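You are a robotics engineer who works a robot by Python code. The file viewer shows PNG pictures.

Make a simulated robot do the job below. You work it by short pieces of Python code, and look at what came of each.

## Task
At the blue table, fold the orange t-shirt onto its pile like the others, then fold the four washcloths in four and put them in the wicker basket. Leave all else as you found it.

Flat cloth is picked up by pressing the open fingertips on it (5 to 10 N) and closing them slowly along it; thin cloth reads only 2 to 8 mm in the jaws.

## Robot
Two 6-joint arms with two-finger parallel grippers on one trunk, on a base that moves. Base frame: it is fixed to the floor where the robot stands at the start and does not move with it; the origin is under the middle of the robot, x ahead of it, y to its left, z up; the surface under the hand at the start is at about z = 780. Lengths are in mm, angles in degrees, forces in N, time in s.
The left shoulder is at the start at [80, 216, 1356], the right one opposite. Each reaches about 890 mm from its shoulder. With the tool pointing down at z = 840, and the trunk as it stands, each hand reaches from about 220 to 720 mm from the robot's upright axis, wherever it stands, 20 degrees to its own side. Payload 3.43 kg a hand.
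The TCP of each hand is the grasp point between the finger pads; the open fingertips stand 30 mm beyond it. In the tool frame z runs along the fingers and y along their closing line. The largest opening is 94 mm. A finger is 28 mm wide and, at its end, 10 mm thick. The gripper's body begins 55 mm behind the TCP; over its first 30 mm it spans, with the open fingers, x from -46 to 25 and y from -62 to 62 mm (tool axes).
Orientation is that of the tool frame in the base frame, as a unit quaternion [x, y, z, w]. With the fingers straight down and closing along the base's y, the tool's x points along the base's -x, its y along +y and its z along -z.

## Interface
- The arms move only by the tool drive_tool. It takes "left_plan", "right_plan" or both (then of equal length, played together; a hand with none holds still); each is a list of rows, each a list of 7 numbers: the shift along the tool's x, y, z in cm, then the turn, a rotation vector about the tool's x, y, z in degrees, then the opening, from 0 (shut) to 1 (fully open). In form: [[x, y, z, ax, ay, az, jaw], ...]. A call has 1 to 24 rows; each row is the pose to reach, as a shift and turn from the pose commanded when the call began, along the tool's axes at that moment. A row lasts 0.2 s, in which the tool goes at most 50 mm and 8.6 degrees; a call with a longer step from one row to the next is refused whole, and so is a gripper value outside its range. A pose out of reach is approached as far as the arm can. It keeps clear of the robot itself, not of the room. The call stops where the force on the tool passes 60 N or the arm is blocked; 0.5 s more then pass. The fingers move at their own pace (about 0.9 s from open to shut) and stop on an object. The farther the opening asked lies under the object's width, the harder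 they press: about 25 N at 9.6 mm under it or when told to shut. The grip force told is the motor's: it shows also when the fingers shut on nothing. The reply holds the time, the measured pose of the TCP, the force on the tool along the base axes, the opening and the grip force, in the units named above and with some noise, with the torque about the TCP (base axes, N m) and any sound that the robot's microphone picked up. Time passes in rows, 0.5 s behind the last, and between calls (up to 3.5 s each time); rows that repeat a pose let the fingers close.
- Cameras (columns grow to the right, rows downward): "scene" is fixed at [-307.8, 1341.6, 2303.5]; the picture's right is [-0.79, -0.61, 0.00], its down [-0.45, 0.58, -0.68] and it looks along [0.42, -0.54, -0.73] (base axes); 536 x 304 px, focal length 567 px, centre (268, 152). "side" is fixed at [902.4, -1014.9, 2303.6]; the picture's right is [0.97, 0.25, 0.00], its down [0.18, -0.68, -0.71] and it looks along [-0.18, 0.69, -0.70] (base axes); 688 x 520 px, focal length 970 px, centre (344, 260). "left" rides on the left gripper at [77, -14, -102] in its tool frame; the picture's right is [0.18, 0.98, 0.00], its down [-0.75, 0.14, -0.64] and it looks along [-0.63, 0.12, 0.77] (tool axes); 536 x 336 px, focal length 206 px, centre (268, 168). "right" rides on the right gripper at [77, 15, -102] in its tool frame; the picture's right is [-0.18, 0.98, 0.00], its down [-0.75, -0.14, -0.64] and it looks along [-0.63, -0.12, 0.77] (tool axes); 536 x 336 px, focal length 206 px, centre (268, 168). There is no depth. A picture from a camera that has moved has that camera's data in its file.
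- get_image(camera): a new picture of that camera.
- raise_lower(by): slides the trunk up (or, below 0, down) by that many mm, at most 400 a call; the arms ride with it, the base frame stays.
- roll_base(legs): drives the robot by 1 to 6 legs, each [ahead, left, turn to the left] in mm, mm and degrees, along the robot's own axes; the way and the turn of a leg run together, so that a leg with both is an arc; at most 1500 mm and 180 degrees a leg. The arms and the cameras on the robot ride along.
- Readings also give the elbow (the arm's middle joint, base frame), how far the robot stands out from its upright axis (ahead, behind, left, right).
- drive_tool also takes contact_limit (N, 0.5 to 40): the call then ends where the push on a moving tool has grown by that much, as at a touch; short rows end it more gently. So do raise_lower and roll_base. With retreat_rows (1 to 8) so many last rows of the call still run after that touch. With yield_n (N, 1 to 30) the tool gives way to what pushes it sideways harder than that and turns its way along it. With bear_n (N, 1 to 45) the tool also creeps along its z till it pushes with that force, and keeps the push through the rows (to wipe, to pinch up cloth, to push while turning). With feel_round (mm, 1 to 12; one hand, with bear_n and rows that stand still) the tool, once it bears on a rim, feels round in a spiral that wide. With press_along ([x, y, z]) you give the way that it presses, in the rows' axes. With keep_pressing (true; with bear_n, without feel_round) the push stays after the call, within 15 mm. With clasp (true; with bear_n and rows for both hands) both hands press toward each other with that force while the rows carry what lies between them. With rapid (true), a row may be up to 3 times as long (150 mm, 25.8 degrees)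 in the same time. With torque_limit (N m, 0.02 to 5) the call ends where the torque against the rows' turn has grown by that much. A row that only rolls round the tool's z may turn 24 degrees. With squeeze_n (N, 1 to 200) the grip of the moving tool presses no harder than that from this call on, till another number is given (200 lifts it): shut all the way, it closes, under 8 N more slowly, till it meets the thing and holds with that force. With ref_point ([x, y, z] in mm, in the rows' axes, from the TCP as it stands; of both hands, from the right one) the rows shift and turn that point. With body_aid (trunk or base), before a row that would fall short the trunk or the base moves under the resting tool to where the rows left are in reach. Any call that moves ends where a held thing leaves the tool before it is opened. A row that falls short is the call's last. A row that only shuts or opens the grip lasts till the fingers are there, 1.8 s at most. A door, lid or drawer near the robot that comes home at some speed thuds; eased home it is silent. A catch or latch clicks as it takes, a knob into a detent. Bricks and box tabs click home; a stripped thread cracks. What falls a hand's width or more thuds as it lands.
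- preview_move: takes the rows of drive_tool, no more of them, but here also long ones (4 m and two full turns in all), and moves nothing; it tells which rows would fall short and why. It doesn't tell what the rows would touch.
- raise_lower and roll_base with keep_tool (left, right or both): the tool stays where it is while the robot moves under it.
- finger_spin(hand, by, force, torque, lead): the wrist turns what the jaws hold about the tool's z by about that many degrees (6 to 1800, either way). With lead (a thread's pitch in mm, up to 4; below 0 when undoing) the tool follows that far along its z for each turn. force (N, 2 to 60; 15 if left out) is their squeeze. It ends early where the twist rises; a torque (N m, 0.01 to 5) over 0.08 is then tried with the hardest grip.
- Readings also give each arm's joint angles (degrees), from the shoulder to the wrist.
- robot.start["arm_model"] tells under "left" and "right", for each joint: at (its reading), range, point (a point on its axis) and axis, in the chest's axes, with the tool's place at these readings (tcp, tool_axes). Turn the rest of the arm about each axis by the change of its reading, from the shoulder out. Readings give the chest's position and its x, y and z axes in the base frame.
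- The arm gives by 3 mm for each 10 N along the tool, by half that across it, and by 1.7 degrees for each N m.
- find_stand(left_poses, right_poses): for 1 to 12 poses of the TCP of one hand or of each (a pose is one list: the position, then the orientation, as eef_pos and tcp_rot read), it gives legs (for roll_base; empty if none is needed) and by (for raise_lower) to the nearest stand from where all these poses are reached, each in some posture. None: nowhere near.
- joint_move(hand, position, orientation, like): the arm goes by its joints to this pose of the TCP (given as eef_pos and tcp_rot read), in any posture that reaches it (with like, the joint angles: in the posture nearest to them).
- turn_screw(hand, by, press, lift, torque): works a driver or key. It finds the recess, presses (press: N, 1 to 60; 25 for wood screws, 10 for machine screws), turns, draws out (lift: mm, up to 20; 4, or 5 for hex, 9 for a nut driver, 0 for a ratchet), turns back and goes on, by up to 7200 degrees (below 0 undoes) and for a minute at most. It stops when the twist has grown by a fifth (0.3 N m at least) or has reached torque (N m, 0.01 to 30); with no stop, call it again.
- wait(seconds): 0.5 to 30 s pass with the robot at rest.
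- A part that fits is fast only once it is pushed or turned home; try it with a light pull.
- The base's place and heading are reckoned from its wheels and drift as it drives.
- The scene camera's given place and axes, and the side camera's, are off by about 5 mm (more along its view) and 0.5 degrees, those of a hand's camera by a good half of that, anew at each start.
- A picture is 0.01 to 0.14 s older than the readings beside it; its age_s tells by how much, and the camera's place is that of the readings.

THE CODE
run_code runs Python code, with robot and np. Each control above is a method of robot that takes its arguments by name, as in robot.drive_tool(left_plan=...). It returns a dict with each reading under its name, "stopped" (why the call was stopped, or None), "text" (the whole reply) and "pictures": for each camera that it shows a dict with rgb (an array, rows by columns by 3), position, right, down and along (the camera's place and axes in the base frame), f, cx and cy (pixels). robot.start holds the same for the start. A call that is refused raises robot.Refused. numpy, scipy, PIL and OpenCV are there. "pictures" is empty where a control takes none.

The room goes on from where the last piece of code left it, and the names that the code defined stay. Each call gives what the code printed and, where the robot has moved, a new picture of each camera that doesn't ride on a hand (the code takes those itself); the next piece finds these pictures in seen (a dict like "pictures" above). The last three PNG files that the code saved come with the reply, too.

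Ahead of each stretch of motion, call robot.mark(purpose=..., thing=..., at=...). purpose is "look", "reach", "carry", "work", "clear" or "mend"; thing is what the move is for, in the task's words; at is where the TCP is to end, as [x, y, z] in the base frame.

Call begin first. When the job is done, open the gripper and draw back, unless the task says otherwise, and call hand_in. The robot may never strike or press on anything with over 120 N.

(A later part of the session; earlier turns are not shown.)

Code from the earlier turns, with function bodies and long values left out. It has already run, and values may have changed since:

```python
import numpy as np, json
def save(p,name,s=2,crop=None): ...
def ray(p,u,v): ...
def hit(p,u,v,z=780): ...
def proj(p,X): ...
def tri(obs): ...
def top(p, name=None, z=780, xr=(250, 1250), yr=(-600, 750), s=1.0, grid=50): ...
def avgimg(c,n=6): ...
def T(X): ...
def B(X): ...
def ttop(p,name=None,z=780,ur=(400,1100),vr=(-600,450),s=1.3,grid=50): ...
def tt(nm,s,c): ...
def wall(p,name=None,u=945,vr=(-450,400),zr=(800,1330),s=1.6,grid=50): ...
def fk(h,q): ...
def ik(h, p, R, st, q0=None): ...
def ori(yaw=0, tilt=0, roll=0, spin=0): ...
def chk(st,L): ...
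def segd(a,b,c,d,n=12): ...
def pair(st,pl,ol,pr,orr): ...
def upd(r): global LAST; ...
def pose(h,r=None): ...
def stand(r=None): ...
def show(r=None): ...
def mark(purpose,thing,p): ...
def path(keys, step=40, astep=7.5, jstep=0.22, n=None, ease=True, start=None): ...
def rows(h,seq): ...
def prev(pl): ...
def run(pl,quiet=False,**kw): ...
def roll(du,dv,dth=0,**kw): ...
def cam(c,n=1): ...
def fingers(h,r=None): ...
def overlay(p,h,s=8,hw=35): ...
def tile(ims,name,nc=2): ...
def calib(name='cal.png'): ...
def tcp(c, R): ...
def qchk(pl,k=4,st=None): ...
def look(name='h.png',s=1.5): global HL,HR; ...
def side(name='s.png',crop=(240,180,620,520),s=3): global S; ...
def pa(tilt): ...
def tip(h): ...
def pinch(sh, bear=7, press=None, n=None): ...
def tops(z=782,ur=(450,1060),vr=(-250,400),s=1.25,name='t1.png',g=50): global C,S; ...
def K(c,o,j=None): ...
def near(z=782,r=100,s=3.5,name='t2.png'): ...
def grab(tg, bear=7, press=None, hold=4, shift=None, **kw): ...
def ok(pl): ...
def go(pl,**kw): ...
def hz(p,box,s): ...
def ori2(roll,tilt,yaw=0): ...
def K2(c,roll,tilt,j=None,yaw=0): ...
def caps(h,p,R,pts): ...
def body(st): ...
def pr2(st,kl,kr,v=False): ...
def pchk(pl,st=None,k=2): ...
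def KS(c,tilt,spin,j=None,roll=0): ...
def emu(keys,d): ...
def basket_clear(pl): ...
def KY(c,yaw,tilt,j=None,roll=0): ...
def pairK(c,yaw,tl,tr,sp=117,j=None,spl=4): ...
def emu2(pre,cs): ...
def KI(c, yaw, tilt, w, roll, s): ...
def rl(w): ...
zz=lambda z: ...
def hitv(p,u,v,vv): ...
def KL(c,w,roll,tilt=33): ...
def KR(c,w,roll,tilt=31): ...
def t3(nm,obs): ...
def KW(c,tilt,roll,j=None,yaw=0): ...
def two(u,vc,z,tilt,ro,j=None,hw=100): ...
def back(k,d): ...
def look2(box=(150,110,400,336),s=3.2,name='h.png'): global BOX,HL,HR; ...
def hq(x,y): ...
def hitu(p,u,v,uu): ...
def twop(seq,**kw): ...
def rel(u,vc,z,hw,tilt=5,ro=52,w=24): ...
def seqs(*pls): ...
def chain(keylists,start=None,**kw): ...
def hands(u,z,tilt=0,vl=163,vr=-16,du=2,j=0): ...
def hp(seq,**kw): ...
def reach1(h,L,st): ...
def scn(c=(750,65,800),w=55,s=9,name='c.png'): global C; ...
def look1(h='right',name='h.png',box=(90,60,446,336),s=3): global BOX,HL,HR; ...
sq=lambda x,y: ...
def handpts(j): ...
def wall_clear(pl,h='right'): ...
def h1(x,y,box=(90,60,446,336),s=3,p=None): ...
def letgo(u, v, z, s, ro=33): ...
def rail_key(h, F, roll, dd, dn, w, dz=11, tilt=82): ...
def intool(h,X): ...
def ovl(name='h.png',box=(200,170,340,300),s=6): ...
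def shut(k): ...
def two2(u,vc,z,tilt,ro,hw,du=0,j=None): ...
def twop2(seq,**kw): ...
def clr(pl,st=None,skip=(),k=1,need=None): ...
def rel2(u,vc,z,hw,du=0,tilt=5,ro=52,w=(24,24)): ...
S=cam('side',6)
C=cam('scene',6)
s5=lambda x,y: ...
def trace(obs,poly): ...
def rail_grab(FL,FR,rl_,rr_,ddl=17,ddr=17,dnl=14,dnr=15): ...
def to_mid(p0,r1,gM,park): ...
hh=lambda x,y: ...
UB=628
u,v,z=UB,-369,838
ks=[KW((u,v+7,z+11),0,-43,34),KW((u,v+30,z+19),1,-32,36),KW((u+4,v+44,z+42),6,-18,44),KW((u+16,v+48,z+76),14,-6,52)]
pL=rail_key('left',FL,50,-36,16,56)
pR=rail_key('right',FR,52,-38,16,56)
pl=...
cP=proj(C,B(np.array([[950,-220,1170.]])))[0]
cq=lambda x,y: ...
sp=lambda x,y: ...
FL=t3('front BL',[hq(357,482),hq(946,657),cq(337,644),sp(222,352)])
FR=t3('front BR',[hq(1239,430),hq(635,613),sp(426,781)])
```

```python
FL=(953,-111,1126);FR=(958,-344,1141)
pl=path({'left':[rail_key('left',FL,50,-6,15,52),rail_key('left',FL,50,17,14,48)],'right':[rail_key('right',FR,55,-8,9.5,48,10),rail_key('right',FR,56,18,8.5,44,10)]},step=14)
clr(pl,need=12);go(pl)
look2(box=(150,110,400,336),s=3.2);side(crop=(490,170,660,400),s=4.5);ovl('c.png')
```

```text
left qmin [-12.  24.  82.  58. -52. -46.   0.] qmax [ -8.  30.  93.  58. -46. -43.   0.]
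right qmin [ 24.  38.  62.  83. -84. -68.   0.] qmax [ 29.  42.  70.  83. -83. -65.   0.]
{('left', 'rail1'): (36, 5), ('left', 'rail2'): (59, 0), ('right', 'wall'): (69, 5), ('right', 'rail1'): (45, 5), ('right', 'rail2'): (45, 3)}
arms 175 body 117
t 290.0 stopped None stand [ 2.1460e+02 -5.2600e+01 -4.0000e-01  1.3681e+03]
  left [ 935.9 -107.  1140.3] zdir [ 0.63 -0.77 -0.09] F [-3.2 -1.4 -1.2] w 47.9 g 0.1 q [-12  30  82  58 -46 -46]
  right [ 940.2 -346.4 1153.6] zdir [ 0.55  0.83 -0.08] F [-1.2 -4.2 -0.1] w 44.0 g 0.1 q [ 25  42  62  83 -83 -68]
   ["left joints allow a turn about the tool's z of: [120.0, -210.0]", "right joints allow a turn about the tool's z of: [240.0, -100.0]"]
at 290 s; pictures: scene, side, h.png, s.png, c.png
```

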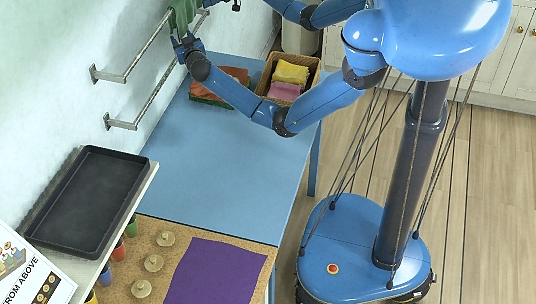

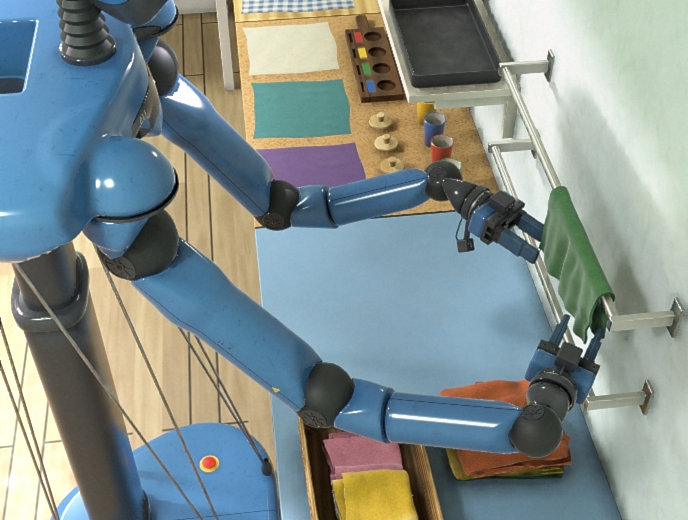

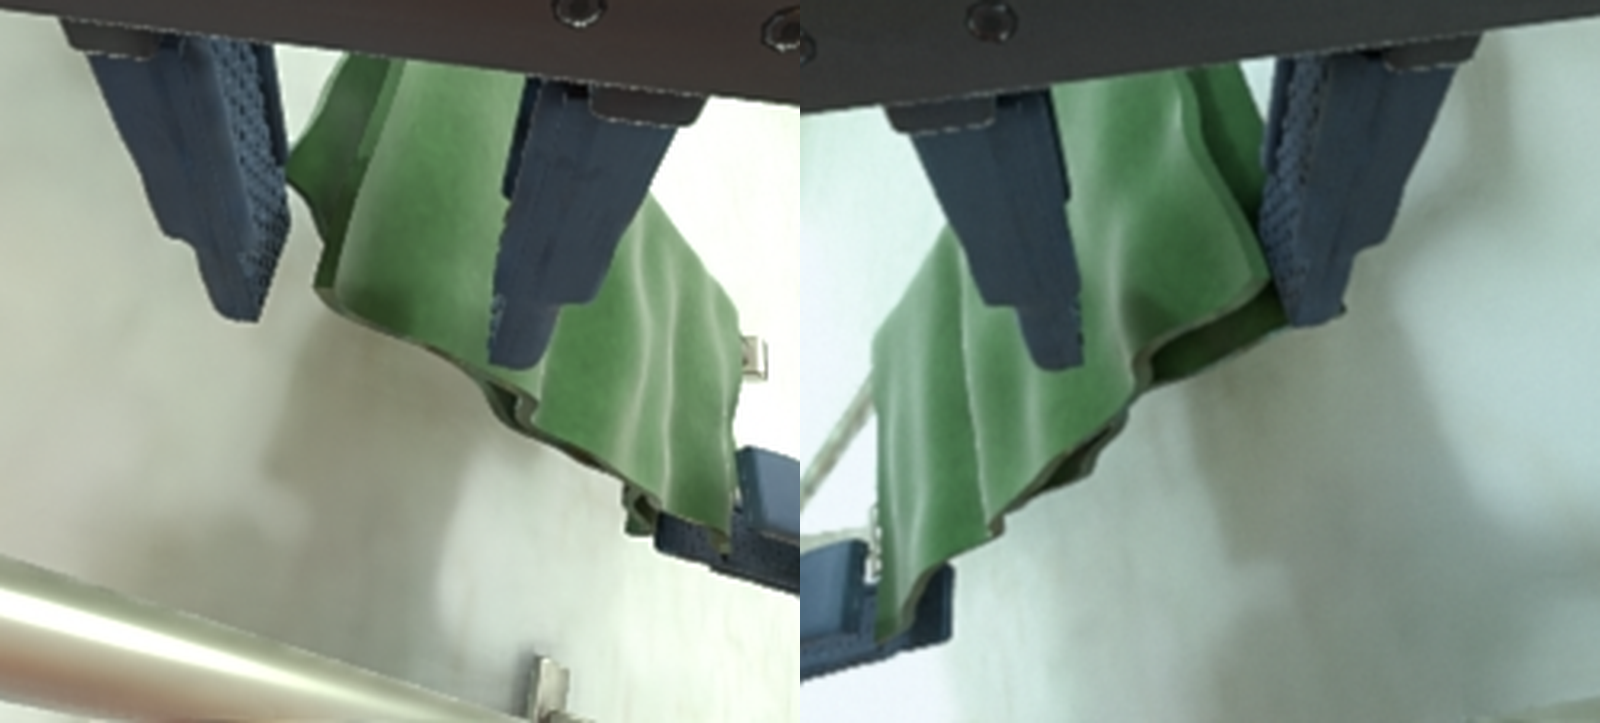

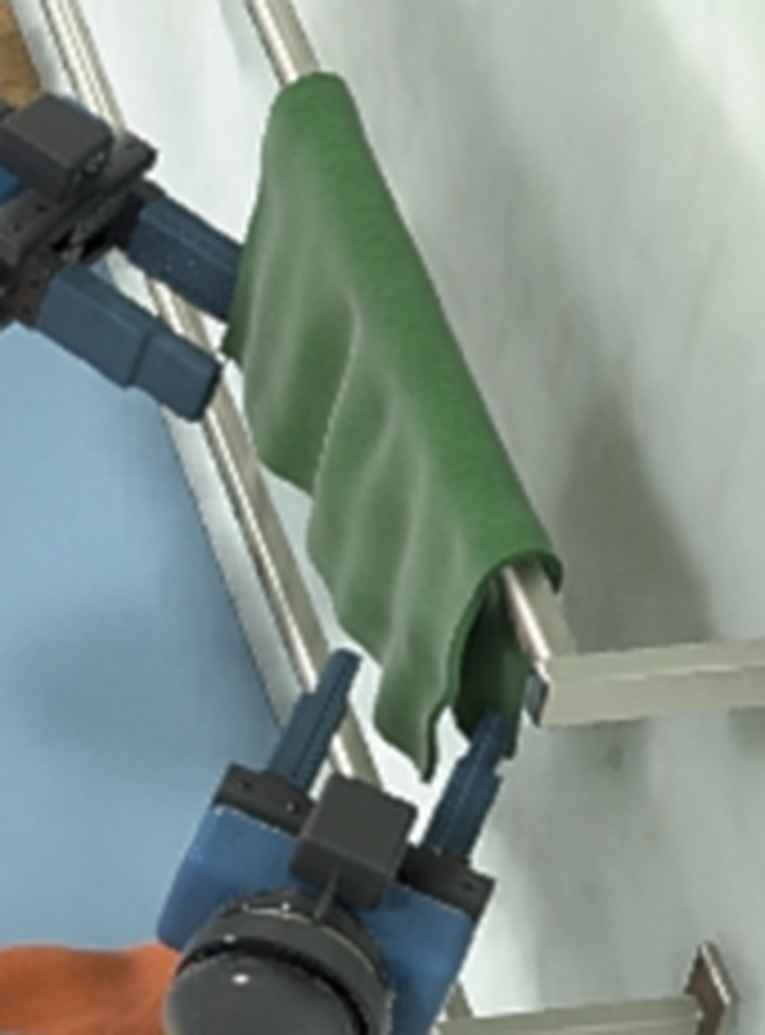

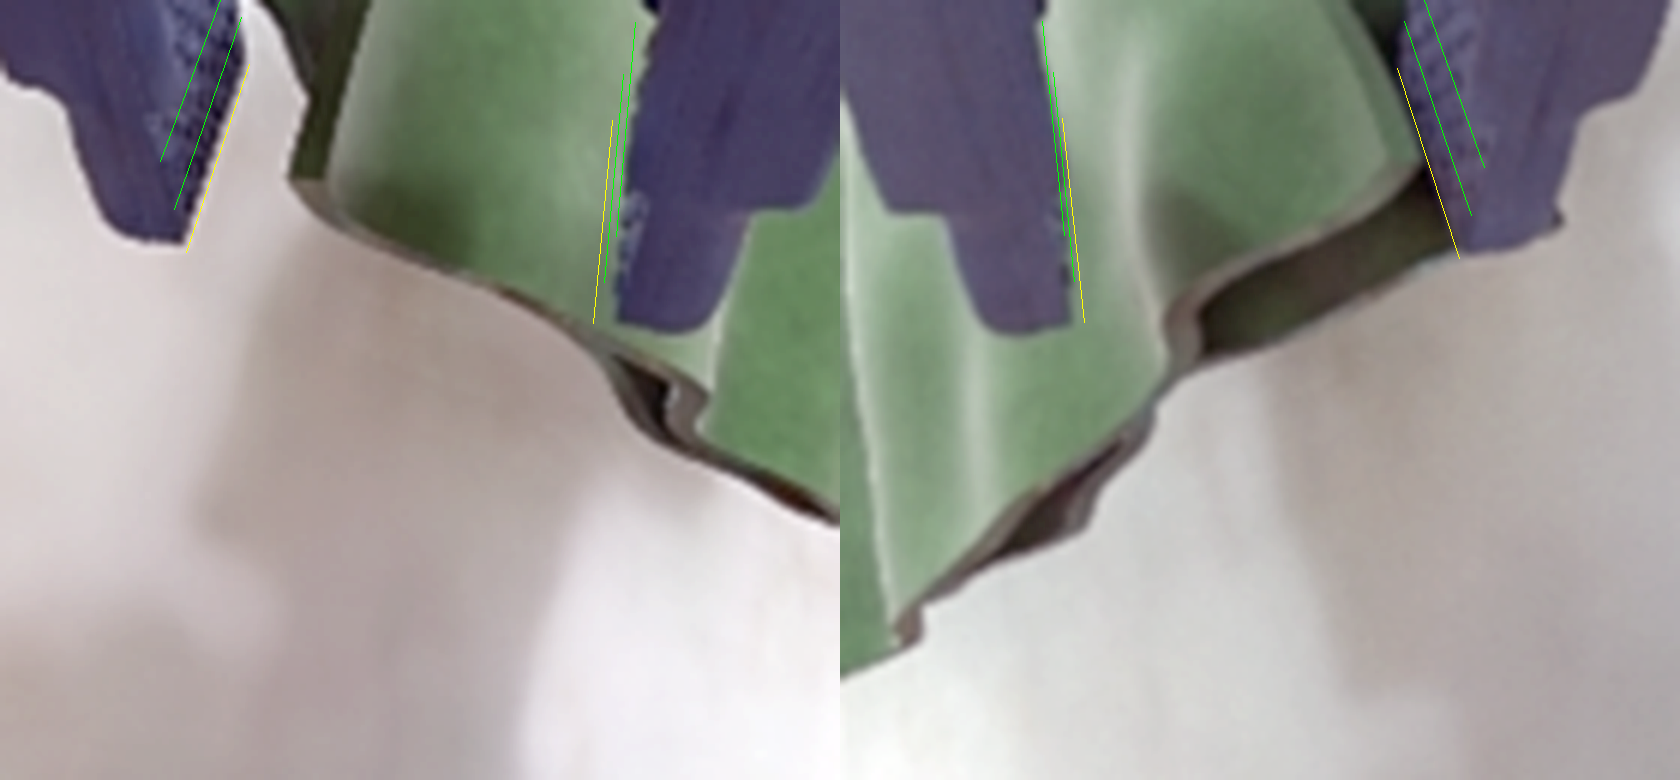

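```python
pl=path({'left':[shut(rail_key('left',FL,50,17,-4,4))],'right':[shut(rail_key('right',FR,56,17,-5,4,10))]},n=5,ease=False)
for h in pl: pl[h]+=[pl[h][-1]]
go(pl)
look2(box=(150,110,400,336),s=3.2);side(crop=(490,170,660,400),s=4.5)
print([(pose(h)[0]+pose(h)[1][:,2]*30).round(1) for h in('left','right')])
```

```text
t 292.0 stopped None stand [ 2.1450e+02 -5.2600e+01 -4.0000e-01  1.3681e+03]
  left [ 940.1 -105.5 1139.9] zdir [ 0.64 -0.76 -0.09] F [-3.9 -1.  -1.1] w 3.4 g 9.1 q [-12  31  81  58 -46 -46]
  right [ 944.7 -351.5 1152.9] zdir [ 0.55  0.83 -0.08] F [-1.9 -3.1  0.9] w 3.4 g 22.7 q [ 25  44  60  84 -83 -70]
   ["left joints allow a turn about the tool's z of: [120.0, -220.0]", "right joints allow a turn about the tool's z of: [240.0, -100.0]"]
[array([ 959.4, -128.4, 1137.2]), array([ 961.3, -326.6, 1150.6])]
at 293 s; pictures: scene, side, h.png, s.png
```

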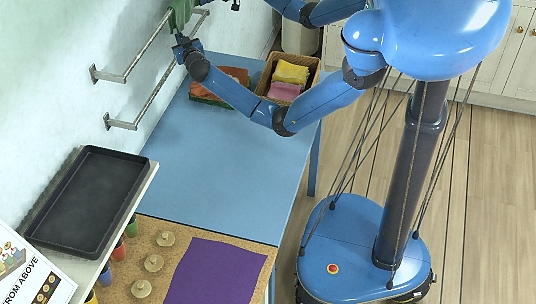

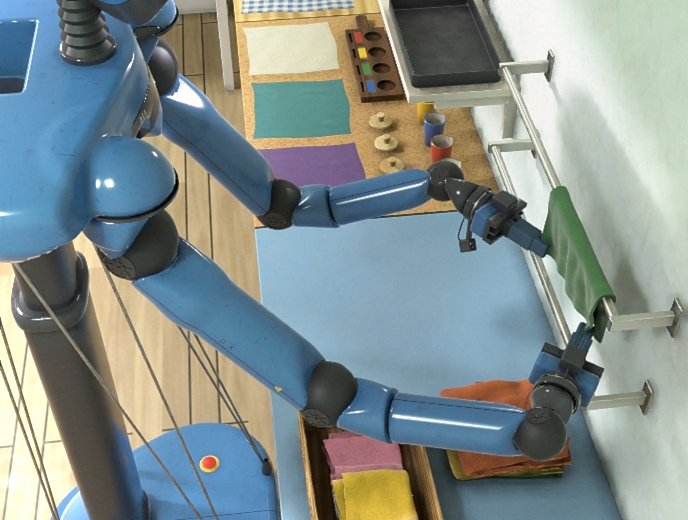

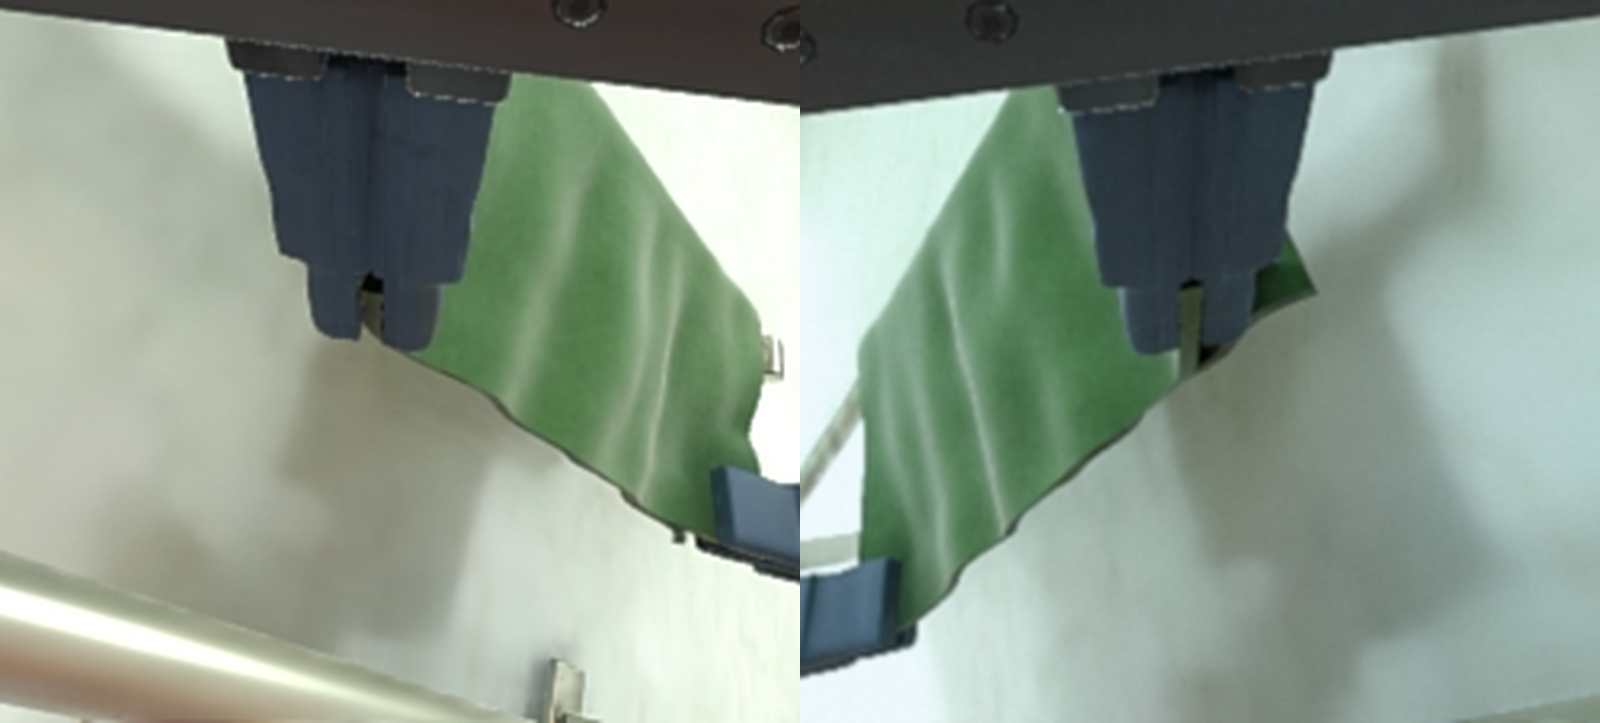

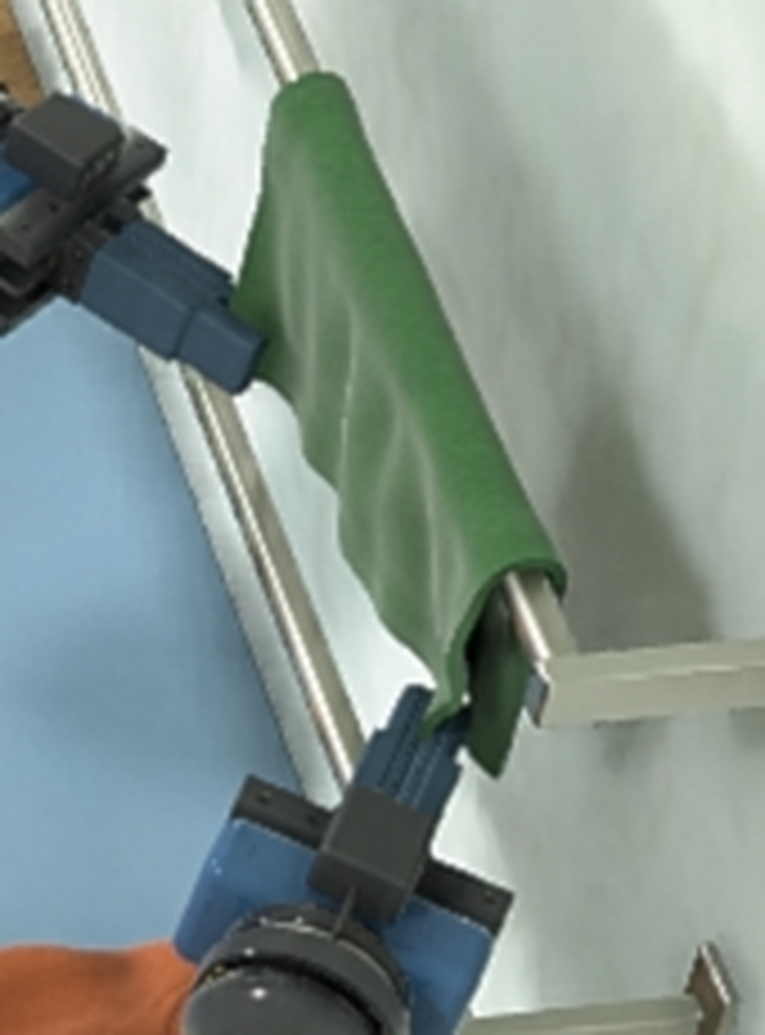

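```python
VC=86
p1=twop([(912,-227,1147,78,52,101),(848,-227,1150,71,50,103),(778,-222,1148,64,49,104),(718,-190,1142,58,48,104.5),(680,-90,1125,54,47,104.5),(656,30,1085,49,46,104.5),(642,VC,1035,43,45,104.5)],step=30)
p2=twop([(657,VC,988,34,46,104.5),(713,VC,934,25,46,104.5),(765,VC,896,16,46,104.5),(796,VC,880,11,46,104.5)],step=24,start={h:p1[h][-1] for h in p1})
clr(seqs(p1,p2),need=10,k=2);ok(p1)
mark('carry','green washcloth: off the rail onto the table',p1['right'][-1][0])
r=go(p1)
look2(box=(90,110,446,336),s=2.3);side(crop=(300,170,560,390),s=4)
```

```text
left qmin [ -16.   -4.   68.   35. -112.  -42.    0.] qmax [ 39.  28. 141.  67. -49.  -0.   0.]
right qmin [ -19.  -10.   70.   33. -103.  -63.    0.] qmax [ 35.  38. 142.  82. -75.   7.   0.]
{('left', 'shelf'): (15, 32), ('left', 'rail1'): (46, 0), ('left', 'rail2'): (56, 0), ('left', 'tray'): (49, 32), ('left', 'bracket'): (50, 32), ('right', 'pile'): (56, 32), ('right', 'rail1'): (49, 0), ('right', 'rail2'): (51, 0)}
arms 184 body 90
t 297.7 stopped None stand [ 2.1420e+02 -5.1800e+01 -4.0000e-01  1.3681e+03]
  left [ 628.2  212.5 1048.5] zdir [ 0.48 -0.71 -0.51] F [-1.2 -4.2 -2. ] w 3.4 g 9.5 q [  40   -2  127   66 -111  -24]
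  right [ 626.5  -39.2 1052.8] zdir [ 0.48  0.71 -0.52] F [-3.4  0.1  0.4] w 3.4 g 22.7 q [-20 -11 136  32 -75   7]
   ["left joints allow a turn about the tool's z of: [140.0, -190.0]", "right joints allow a turn about the tool's z of: [160.0, -180.0]"]
at 299 s; pictures: scene, side, h.png, s.png
```

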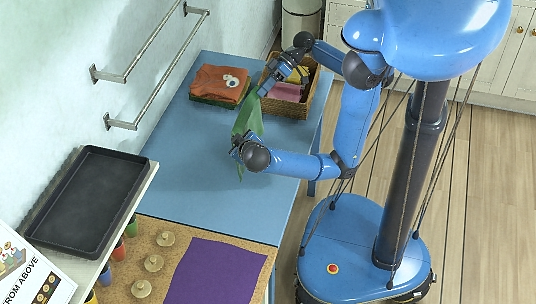

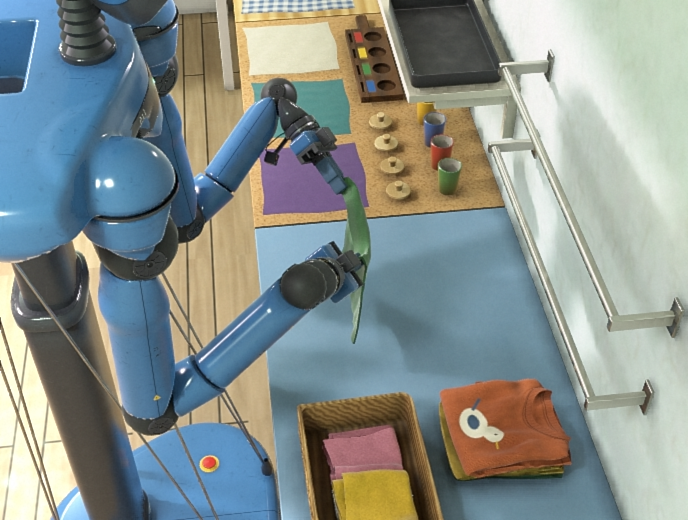

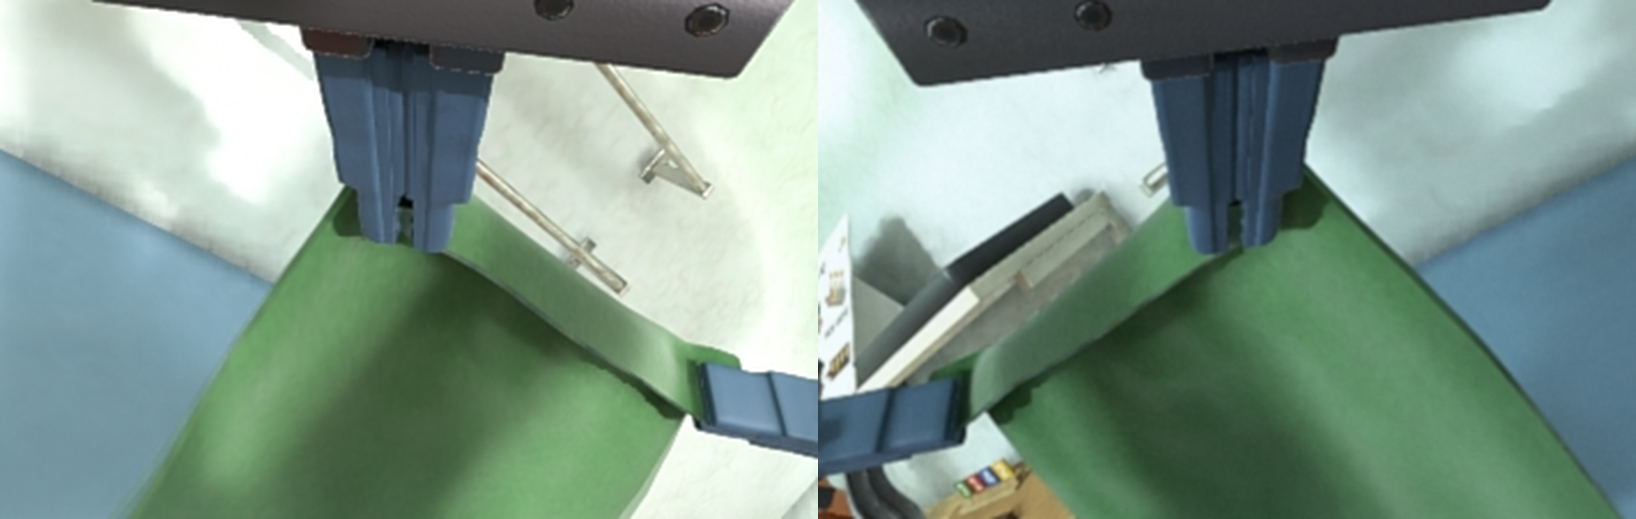

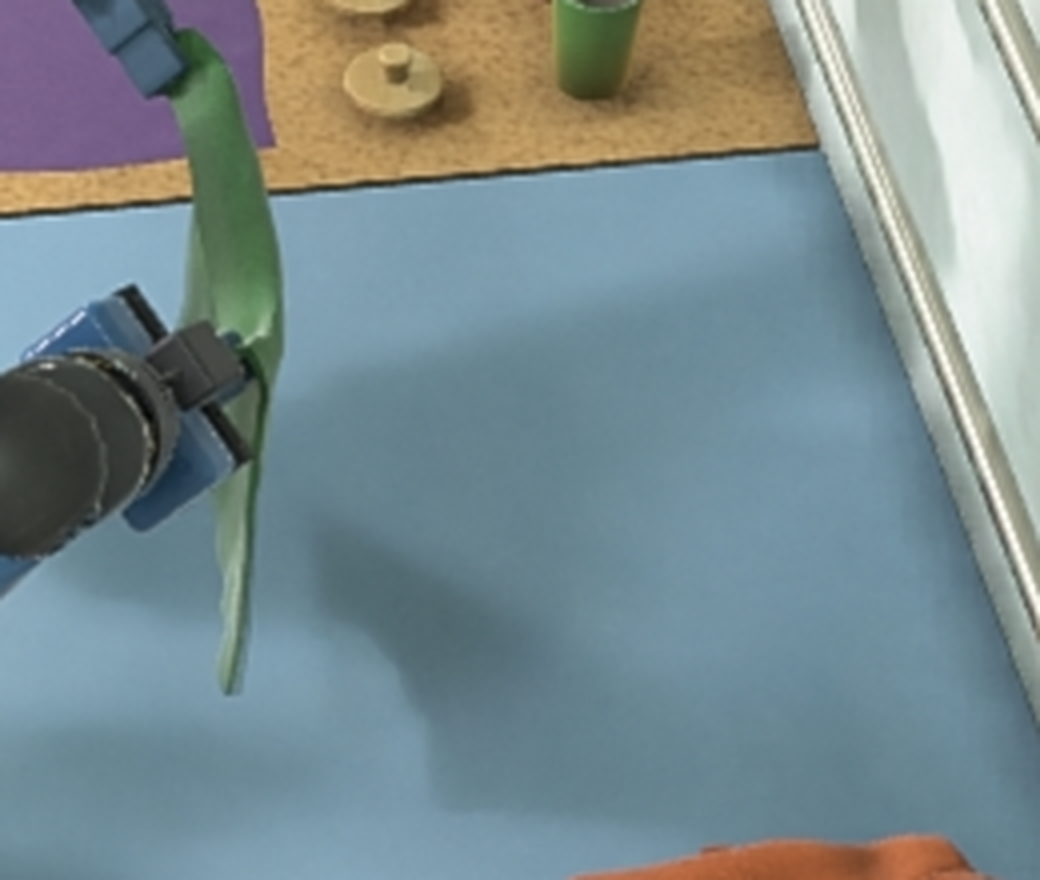

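```python
p2=twop([(657,VC,988,34,46,103),(713,VC,934,25,46,103),(765,VC,896,16,46,103),(796,VC,880,11,46,103)],step=24)
mark('work','green washcloth: first fold',(670,-45,818))
go(p2)
look2(box=(90,110,446,336),s=2.3);side(crop=(320,210,500,380),s=5)
tops(784,(600,880),(-100,270),2.0,g=20)
```

```text
t 302.5 stopped None stand [ 2.1380e+02 -5.2400e+01 -4.0000e-01  1.3681e+03]
  left [791.  211.2 900.3] zdir [ 0.13 -0.72 -0.68] F [-2.8 -2.5 -0.7] w 3.4 g 8.7 q [  23   25   68   47 -102  -21]
  right [791.8 -39.  900.1] zdir [ 0.13  0.72 -0.69] F [-1.7  0.   1.3] w 3.1 g 22.5 q [-10  20  76  44 -80   4]
   ["left joints allow a turn about the tool's z of: [150.0, -190.0]", "right joints allow a turn about the tool's z of: [160.0, -170.0]"]
at 303 s; pictures: scene, side, h.png, s.png, t1.png
```

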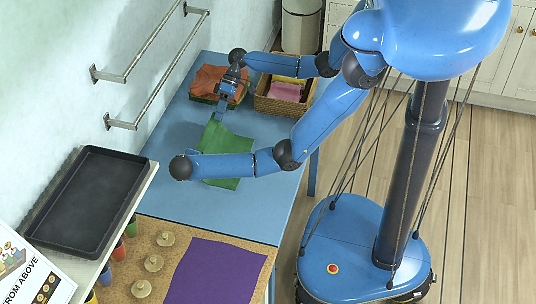

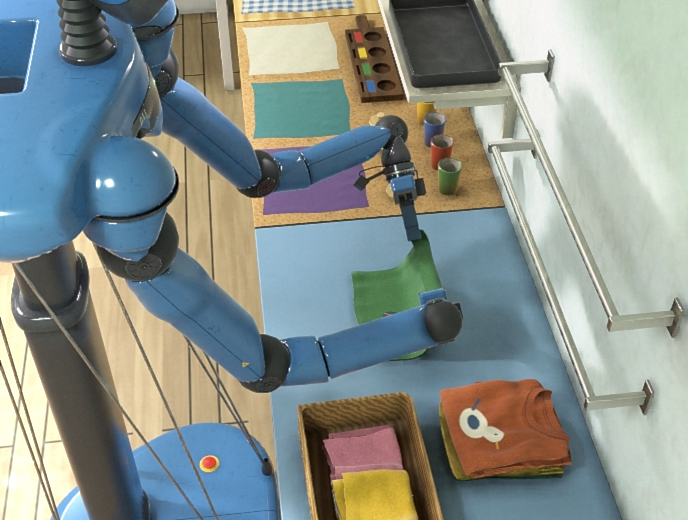

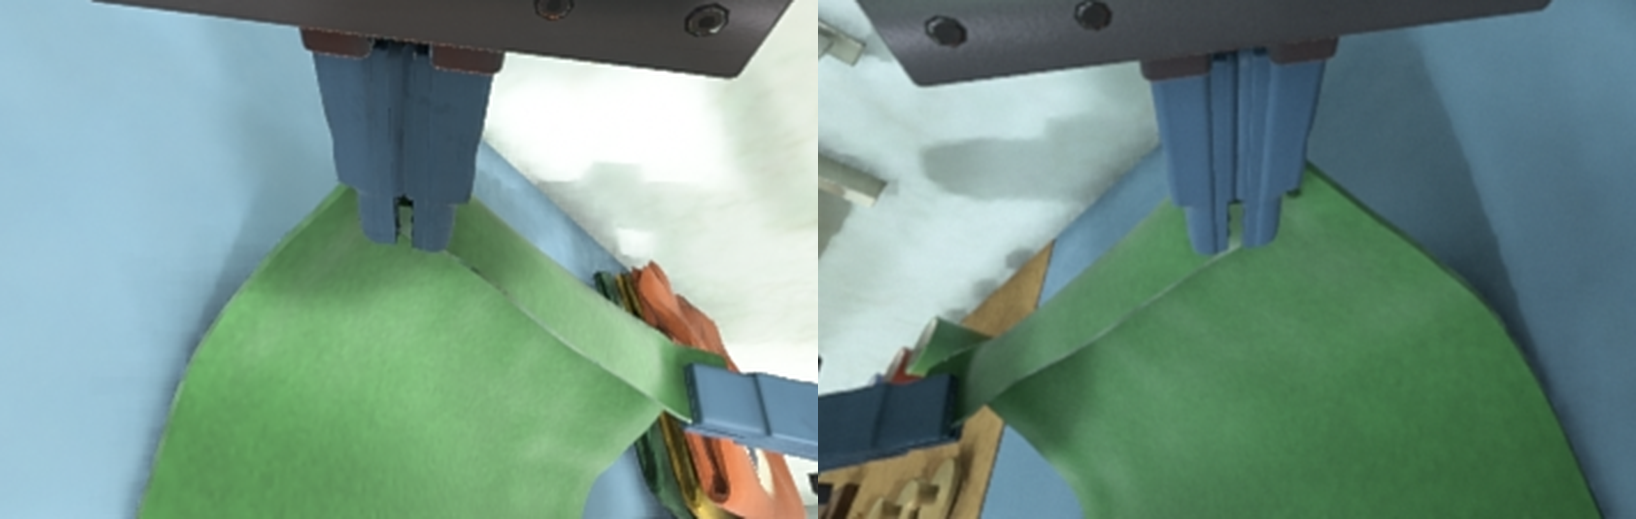

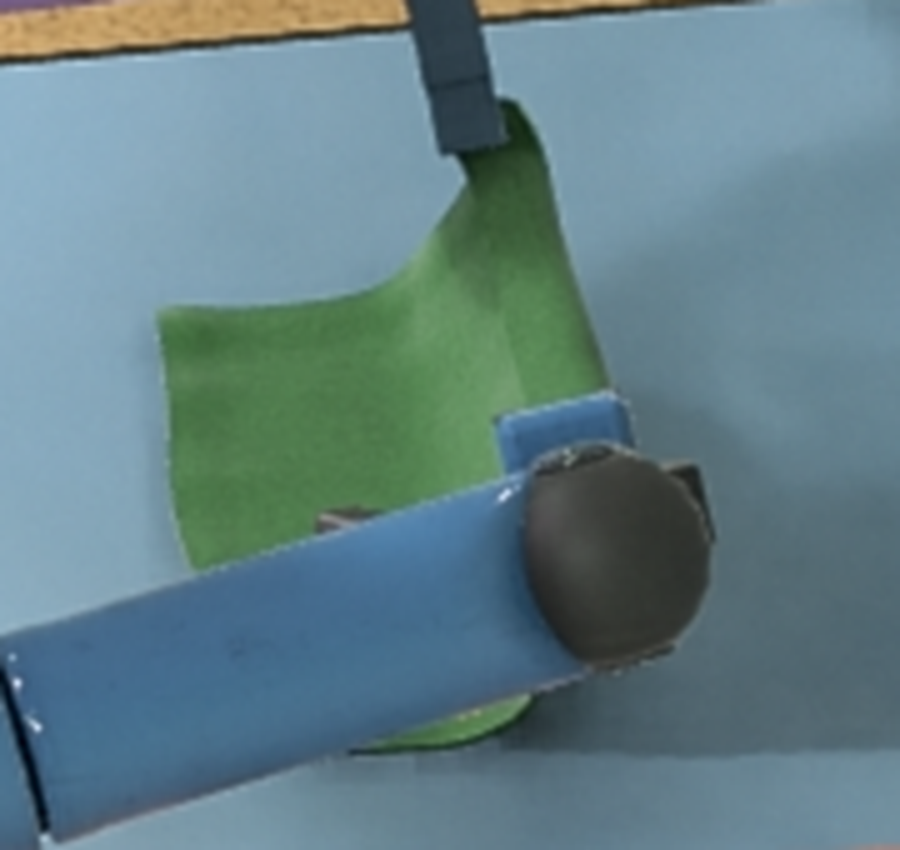

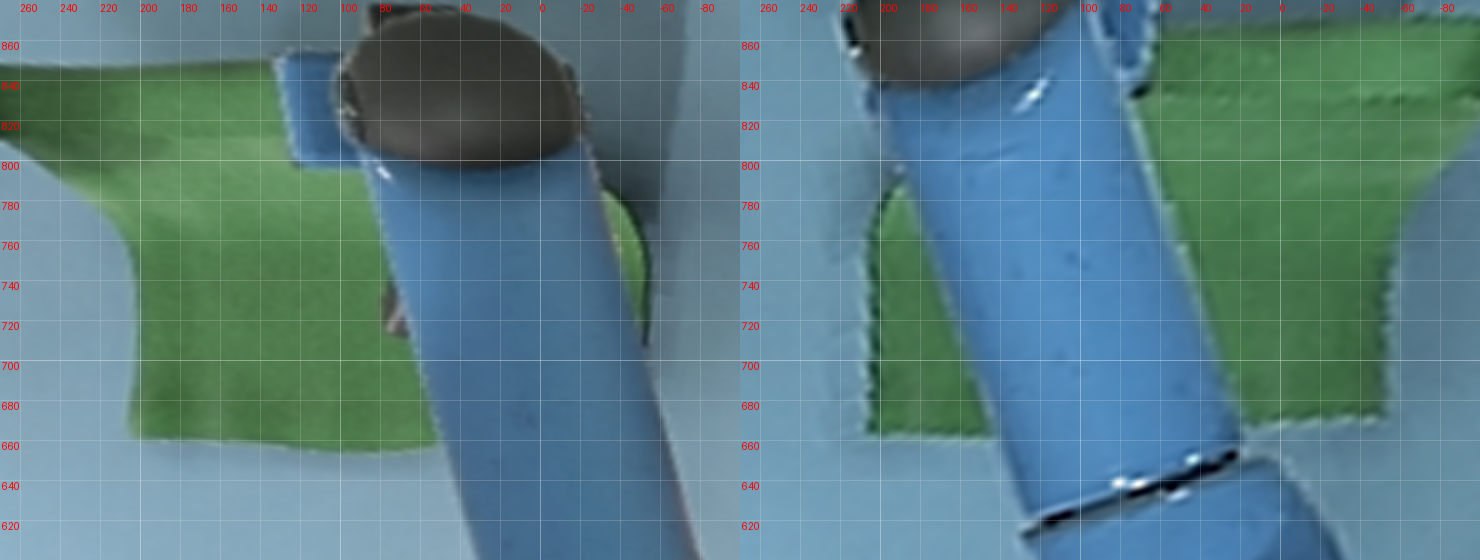

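```python
pl=twop2([(772,83,856,10,46,103,1),(723,80,829,8,47,103,2),(687,78,808,6,49,103,3),(671.5,77.5,800,5,49,103,3.5)],step=22)
clr(pl,need=6);go(pl)
look2(box=(90,110,446,336),s=2.3);side(crop=(320,210,500,380),s=5)
tops(786,(600,880),(-100,270),2.0,g=20)
```

```text
left qmin [  23.    9.   69.   46. -105.  -27.    0.] qmax [  29.   24.   76.   46. -101.  -21.    0.]
right qmin [-11.   4.  76.  44. -79.   0.   0.] qmax [-10.  19.  83.  49. -77.   3.   0.]
{('left', 'shelf'): (26, 0), ('left', 'table'): (8, 7), ('left', 'tray'): (61, 0), ('left', 'bracket'): (59, 0), ('right', 'pile'): (21, 4), ('right', 'basket'): (22, 7), ('right', 'table'): (8, 7)}
arms 188 body 94
t 304.6 stopped None stand [ 2.1390e+02 -5.2300e+01 -4.0000e-01  1.3681e+03]
  left [666.  203.6 819.8] zdir [ 0.06 -0.76 -0.65] F [-2.2 -1.5 -0.5] w 3.4 g 9.0 q [  29    9   76   46 -105  -26]
  right [673.  -47.6 819.8] zdir [ 0.06  0.76 -0.65] F [-2.1  1.3  3. ] w 3.1 g 22.4 q [-10   4  83  49 -77   0]
   ["left joints allow a turn about the tool's z of: [140.0, -190.0]", "right joints allow a turn about the tool's z of: [170.0, -170.0]"]
at 305 s; pictures: scene, side, h.png, s.png, t1.png
```

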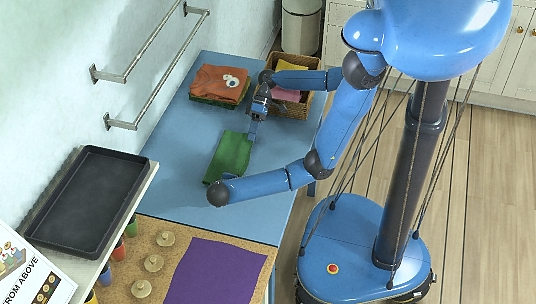

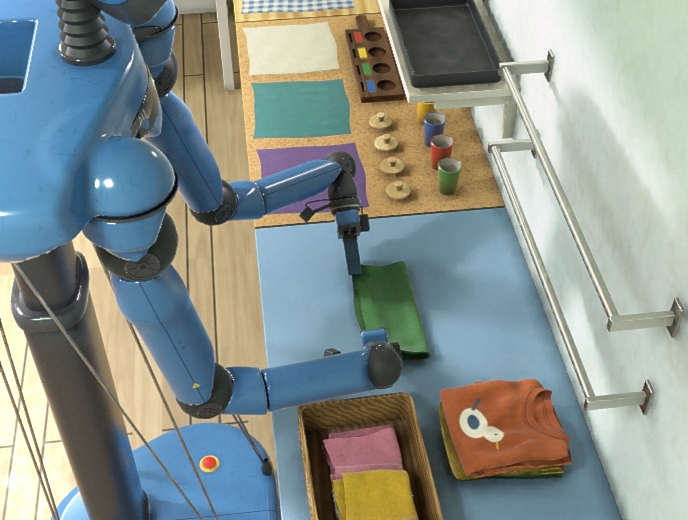

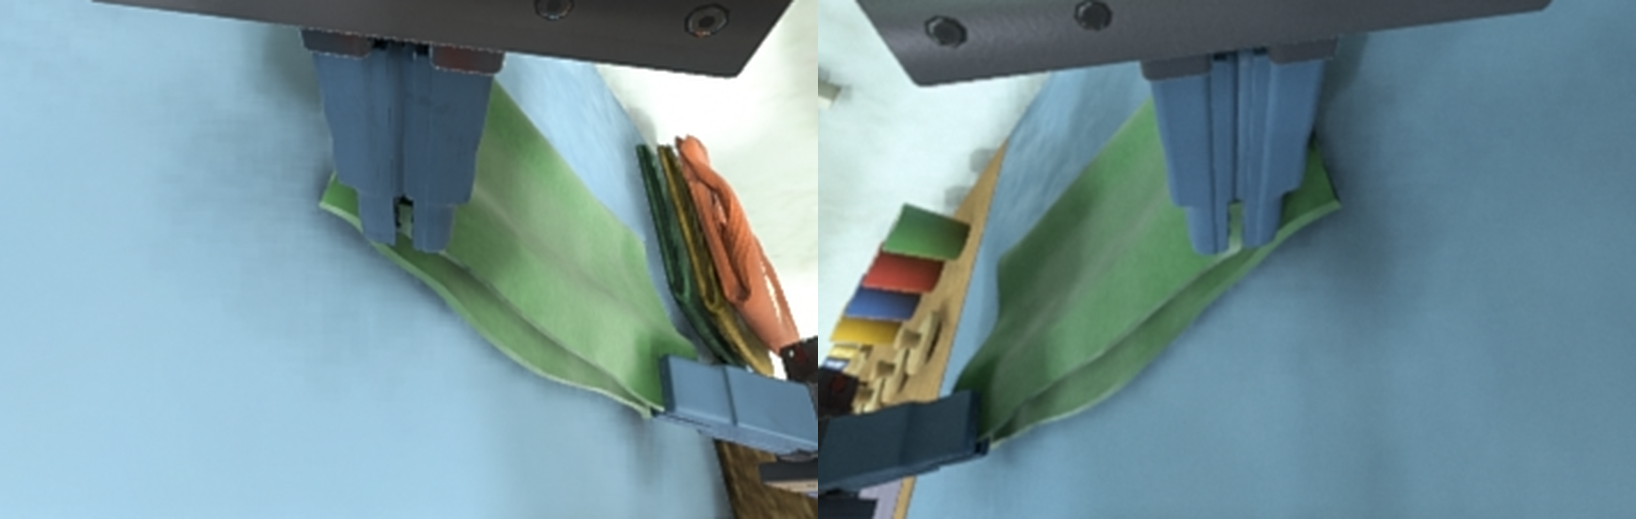

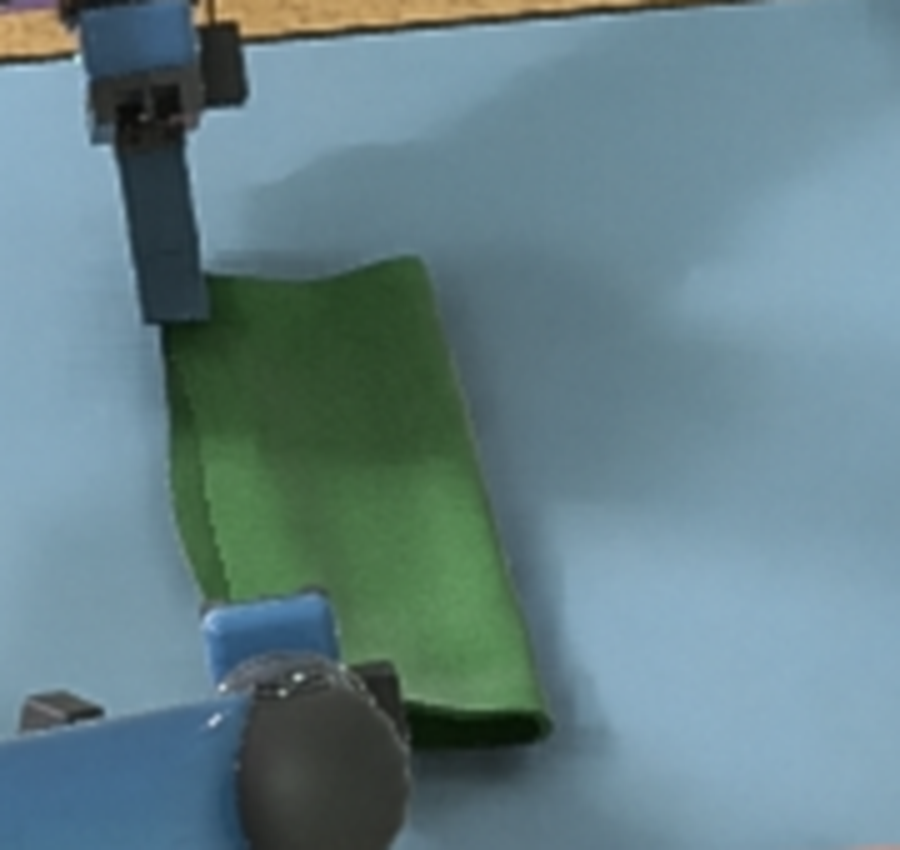

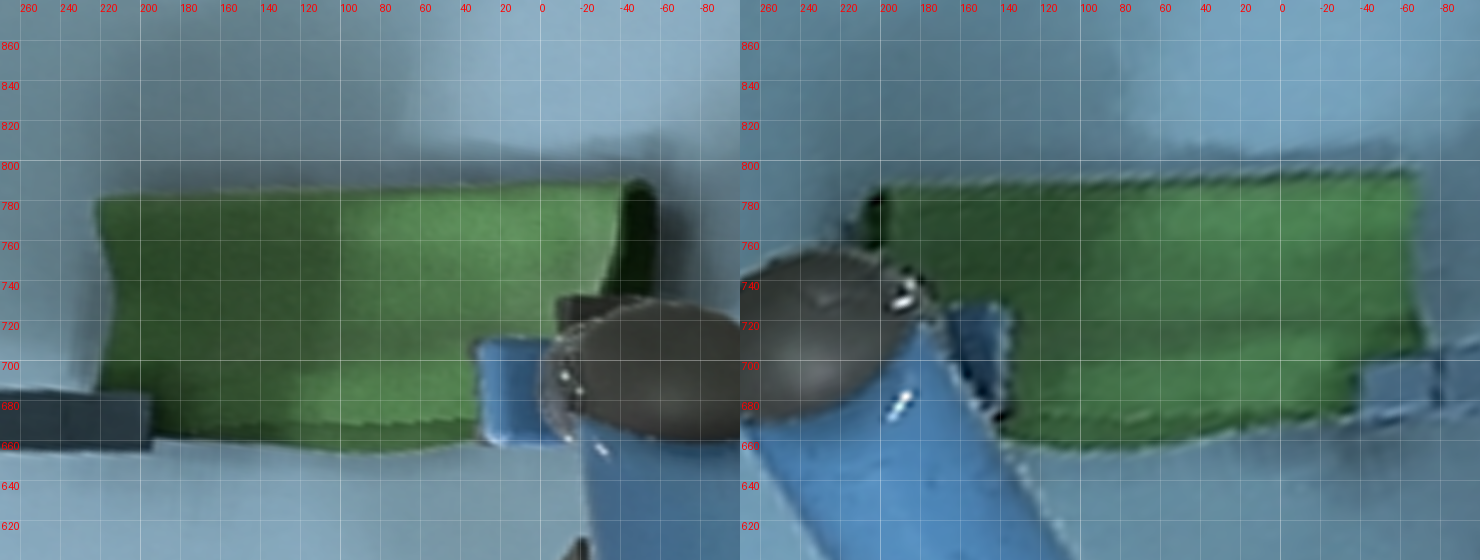

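```python
gM=KW((728,82,789),0,0,66,yaw=1.5)
r1=rel2(671.5,77.5,800,103,3.5,ro=49)
pl=to_mid(None,r1,gM,[KW((676,258,885),20,-24,44),KW((672,280,925),34,-24,56),KW((664,288,950),42,-24,66)])
clr(pl,need=6)
mark('reach','green washcloth: middle, for the second fold',gM[0])
go(pl)
look1(box=(40,60,496,336),s=2.6);tops(786,(600,880),(-100,270),2.0,g=20);side(crop=(320,210,500,380),s=5)
```

```text
left qmin [  23.   -4.   77.   28. -107.  -39.    0.] qmax [ 45.   9. 120.  47. -99. -17.   0.]
right qmin [-39.   2.  51.   0. -96.   1.   0.] qmax [-11.  36. 102.  49. -77.  38.   0.]
{('left', 'table'): (8, 2), ('right', 'pile'): (54, 0), ('right', 'basket'): (24, 3), ('right', 'table'): (9, 1)}
arms 151 body 72
t 308.0 stopped None stand [ 2.1420e+02 -5.1800e+01 -4.0000e-01  1.3681e+03]
  left [645.5 299.7 970.4] zdir [ 0.61 -0.41 -0.68] F [-0.8 -0.6 -1.5] w 66.4 g 0.1 q [ 45  -4 120  47 -99 -39]
  right [728.3  81.8 840.5] zdir [-0. -0. -1.] F [-1.5  1.2  1. ] w 65.0 g 0.0 q [-39  36  51   0 -88  38]
   ["left joints allow a turn about the tool's z of: [130.0, -210.0]", "right joints allow a turn about the tool's z of: [130.0, -210.0]"]
at 308 s; pictures: scene, side, h.png, t1.png, s.png
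```

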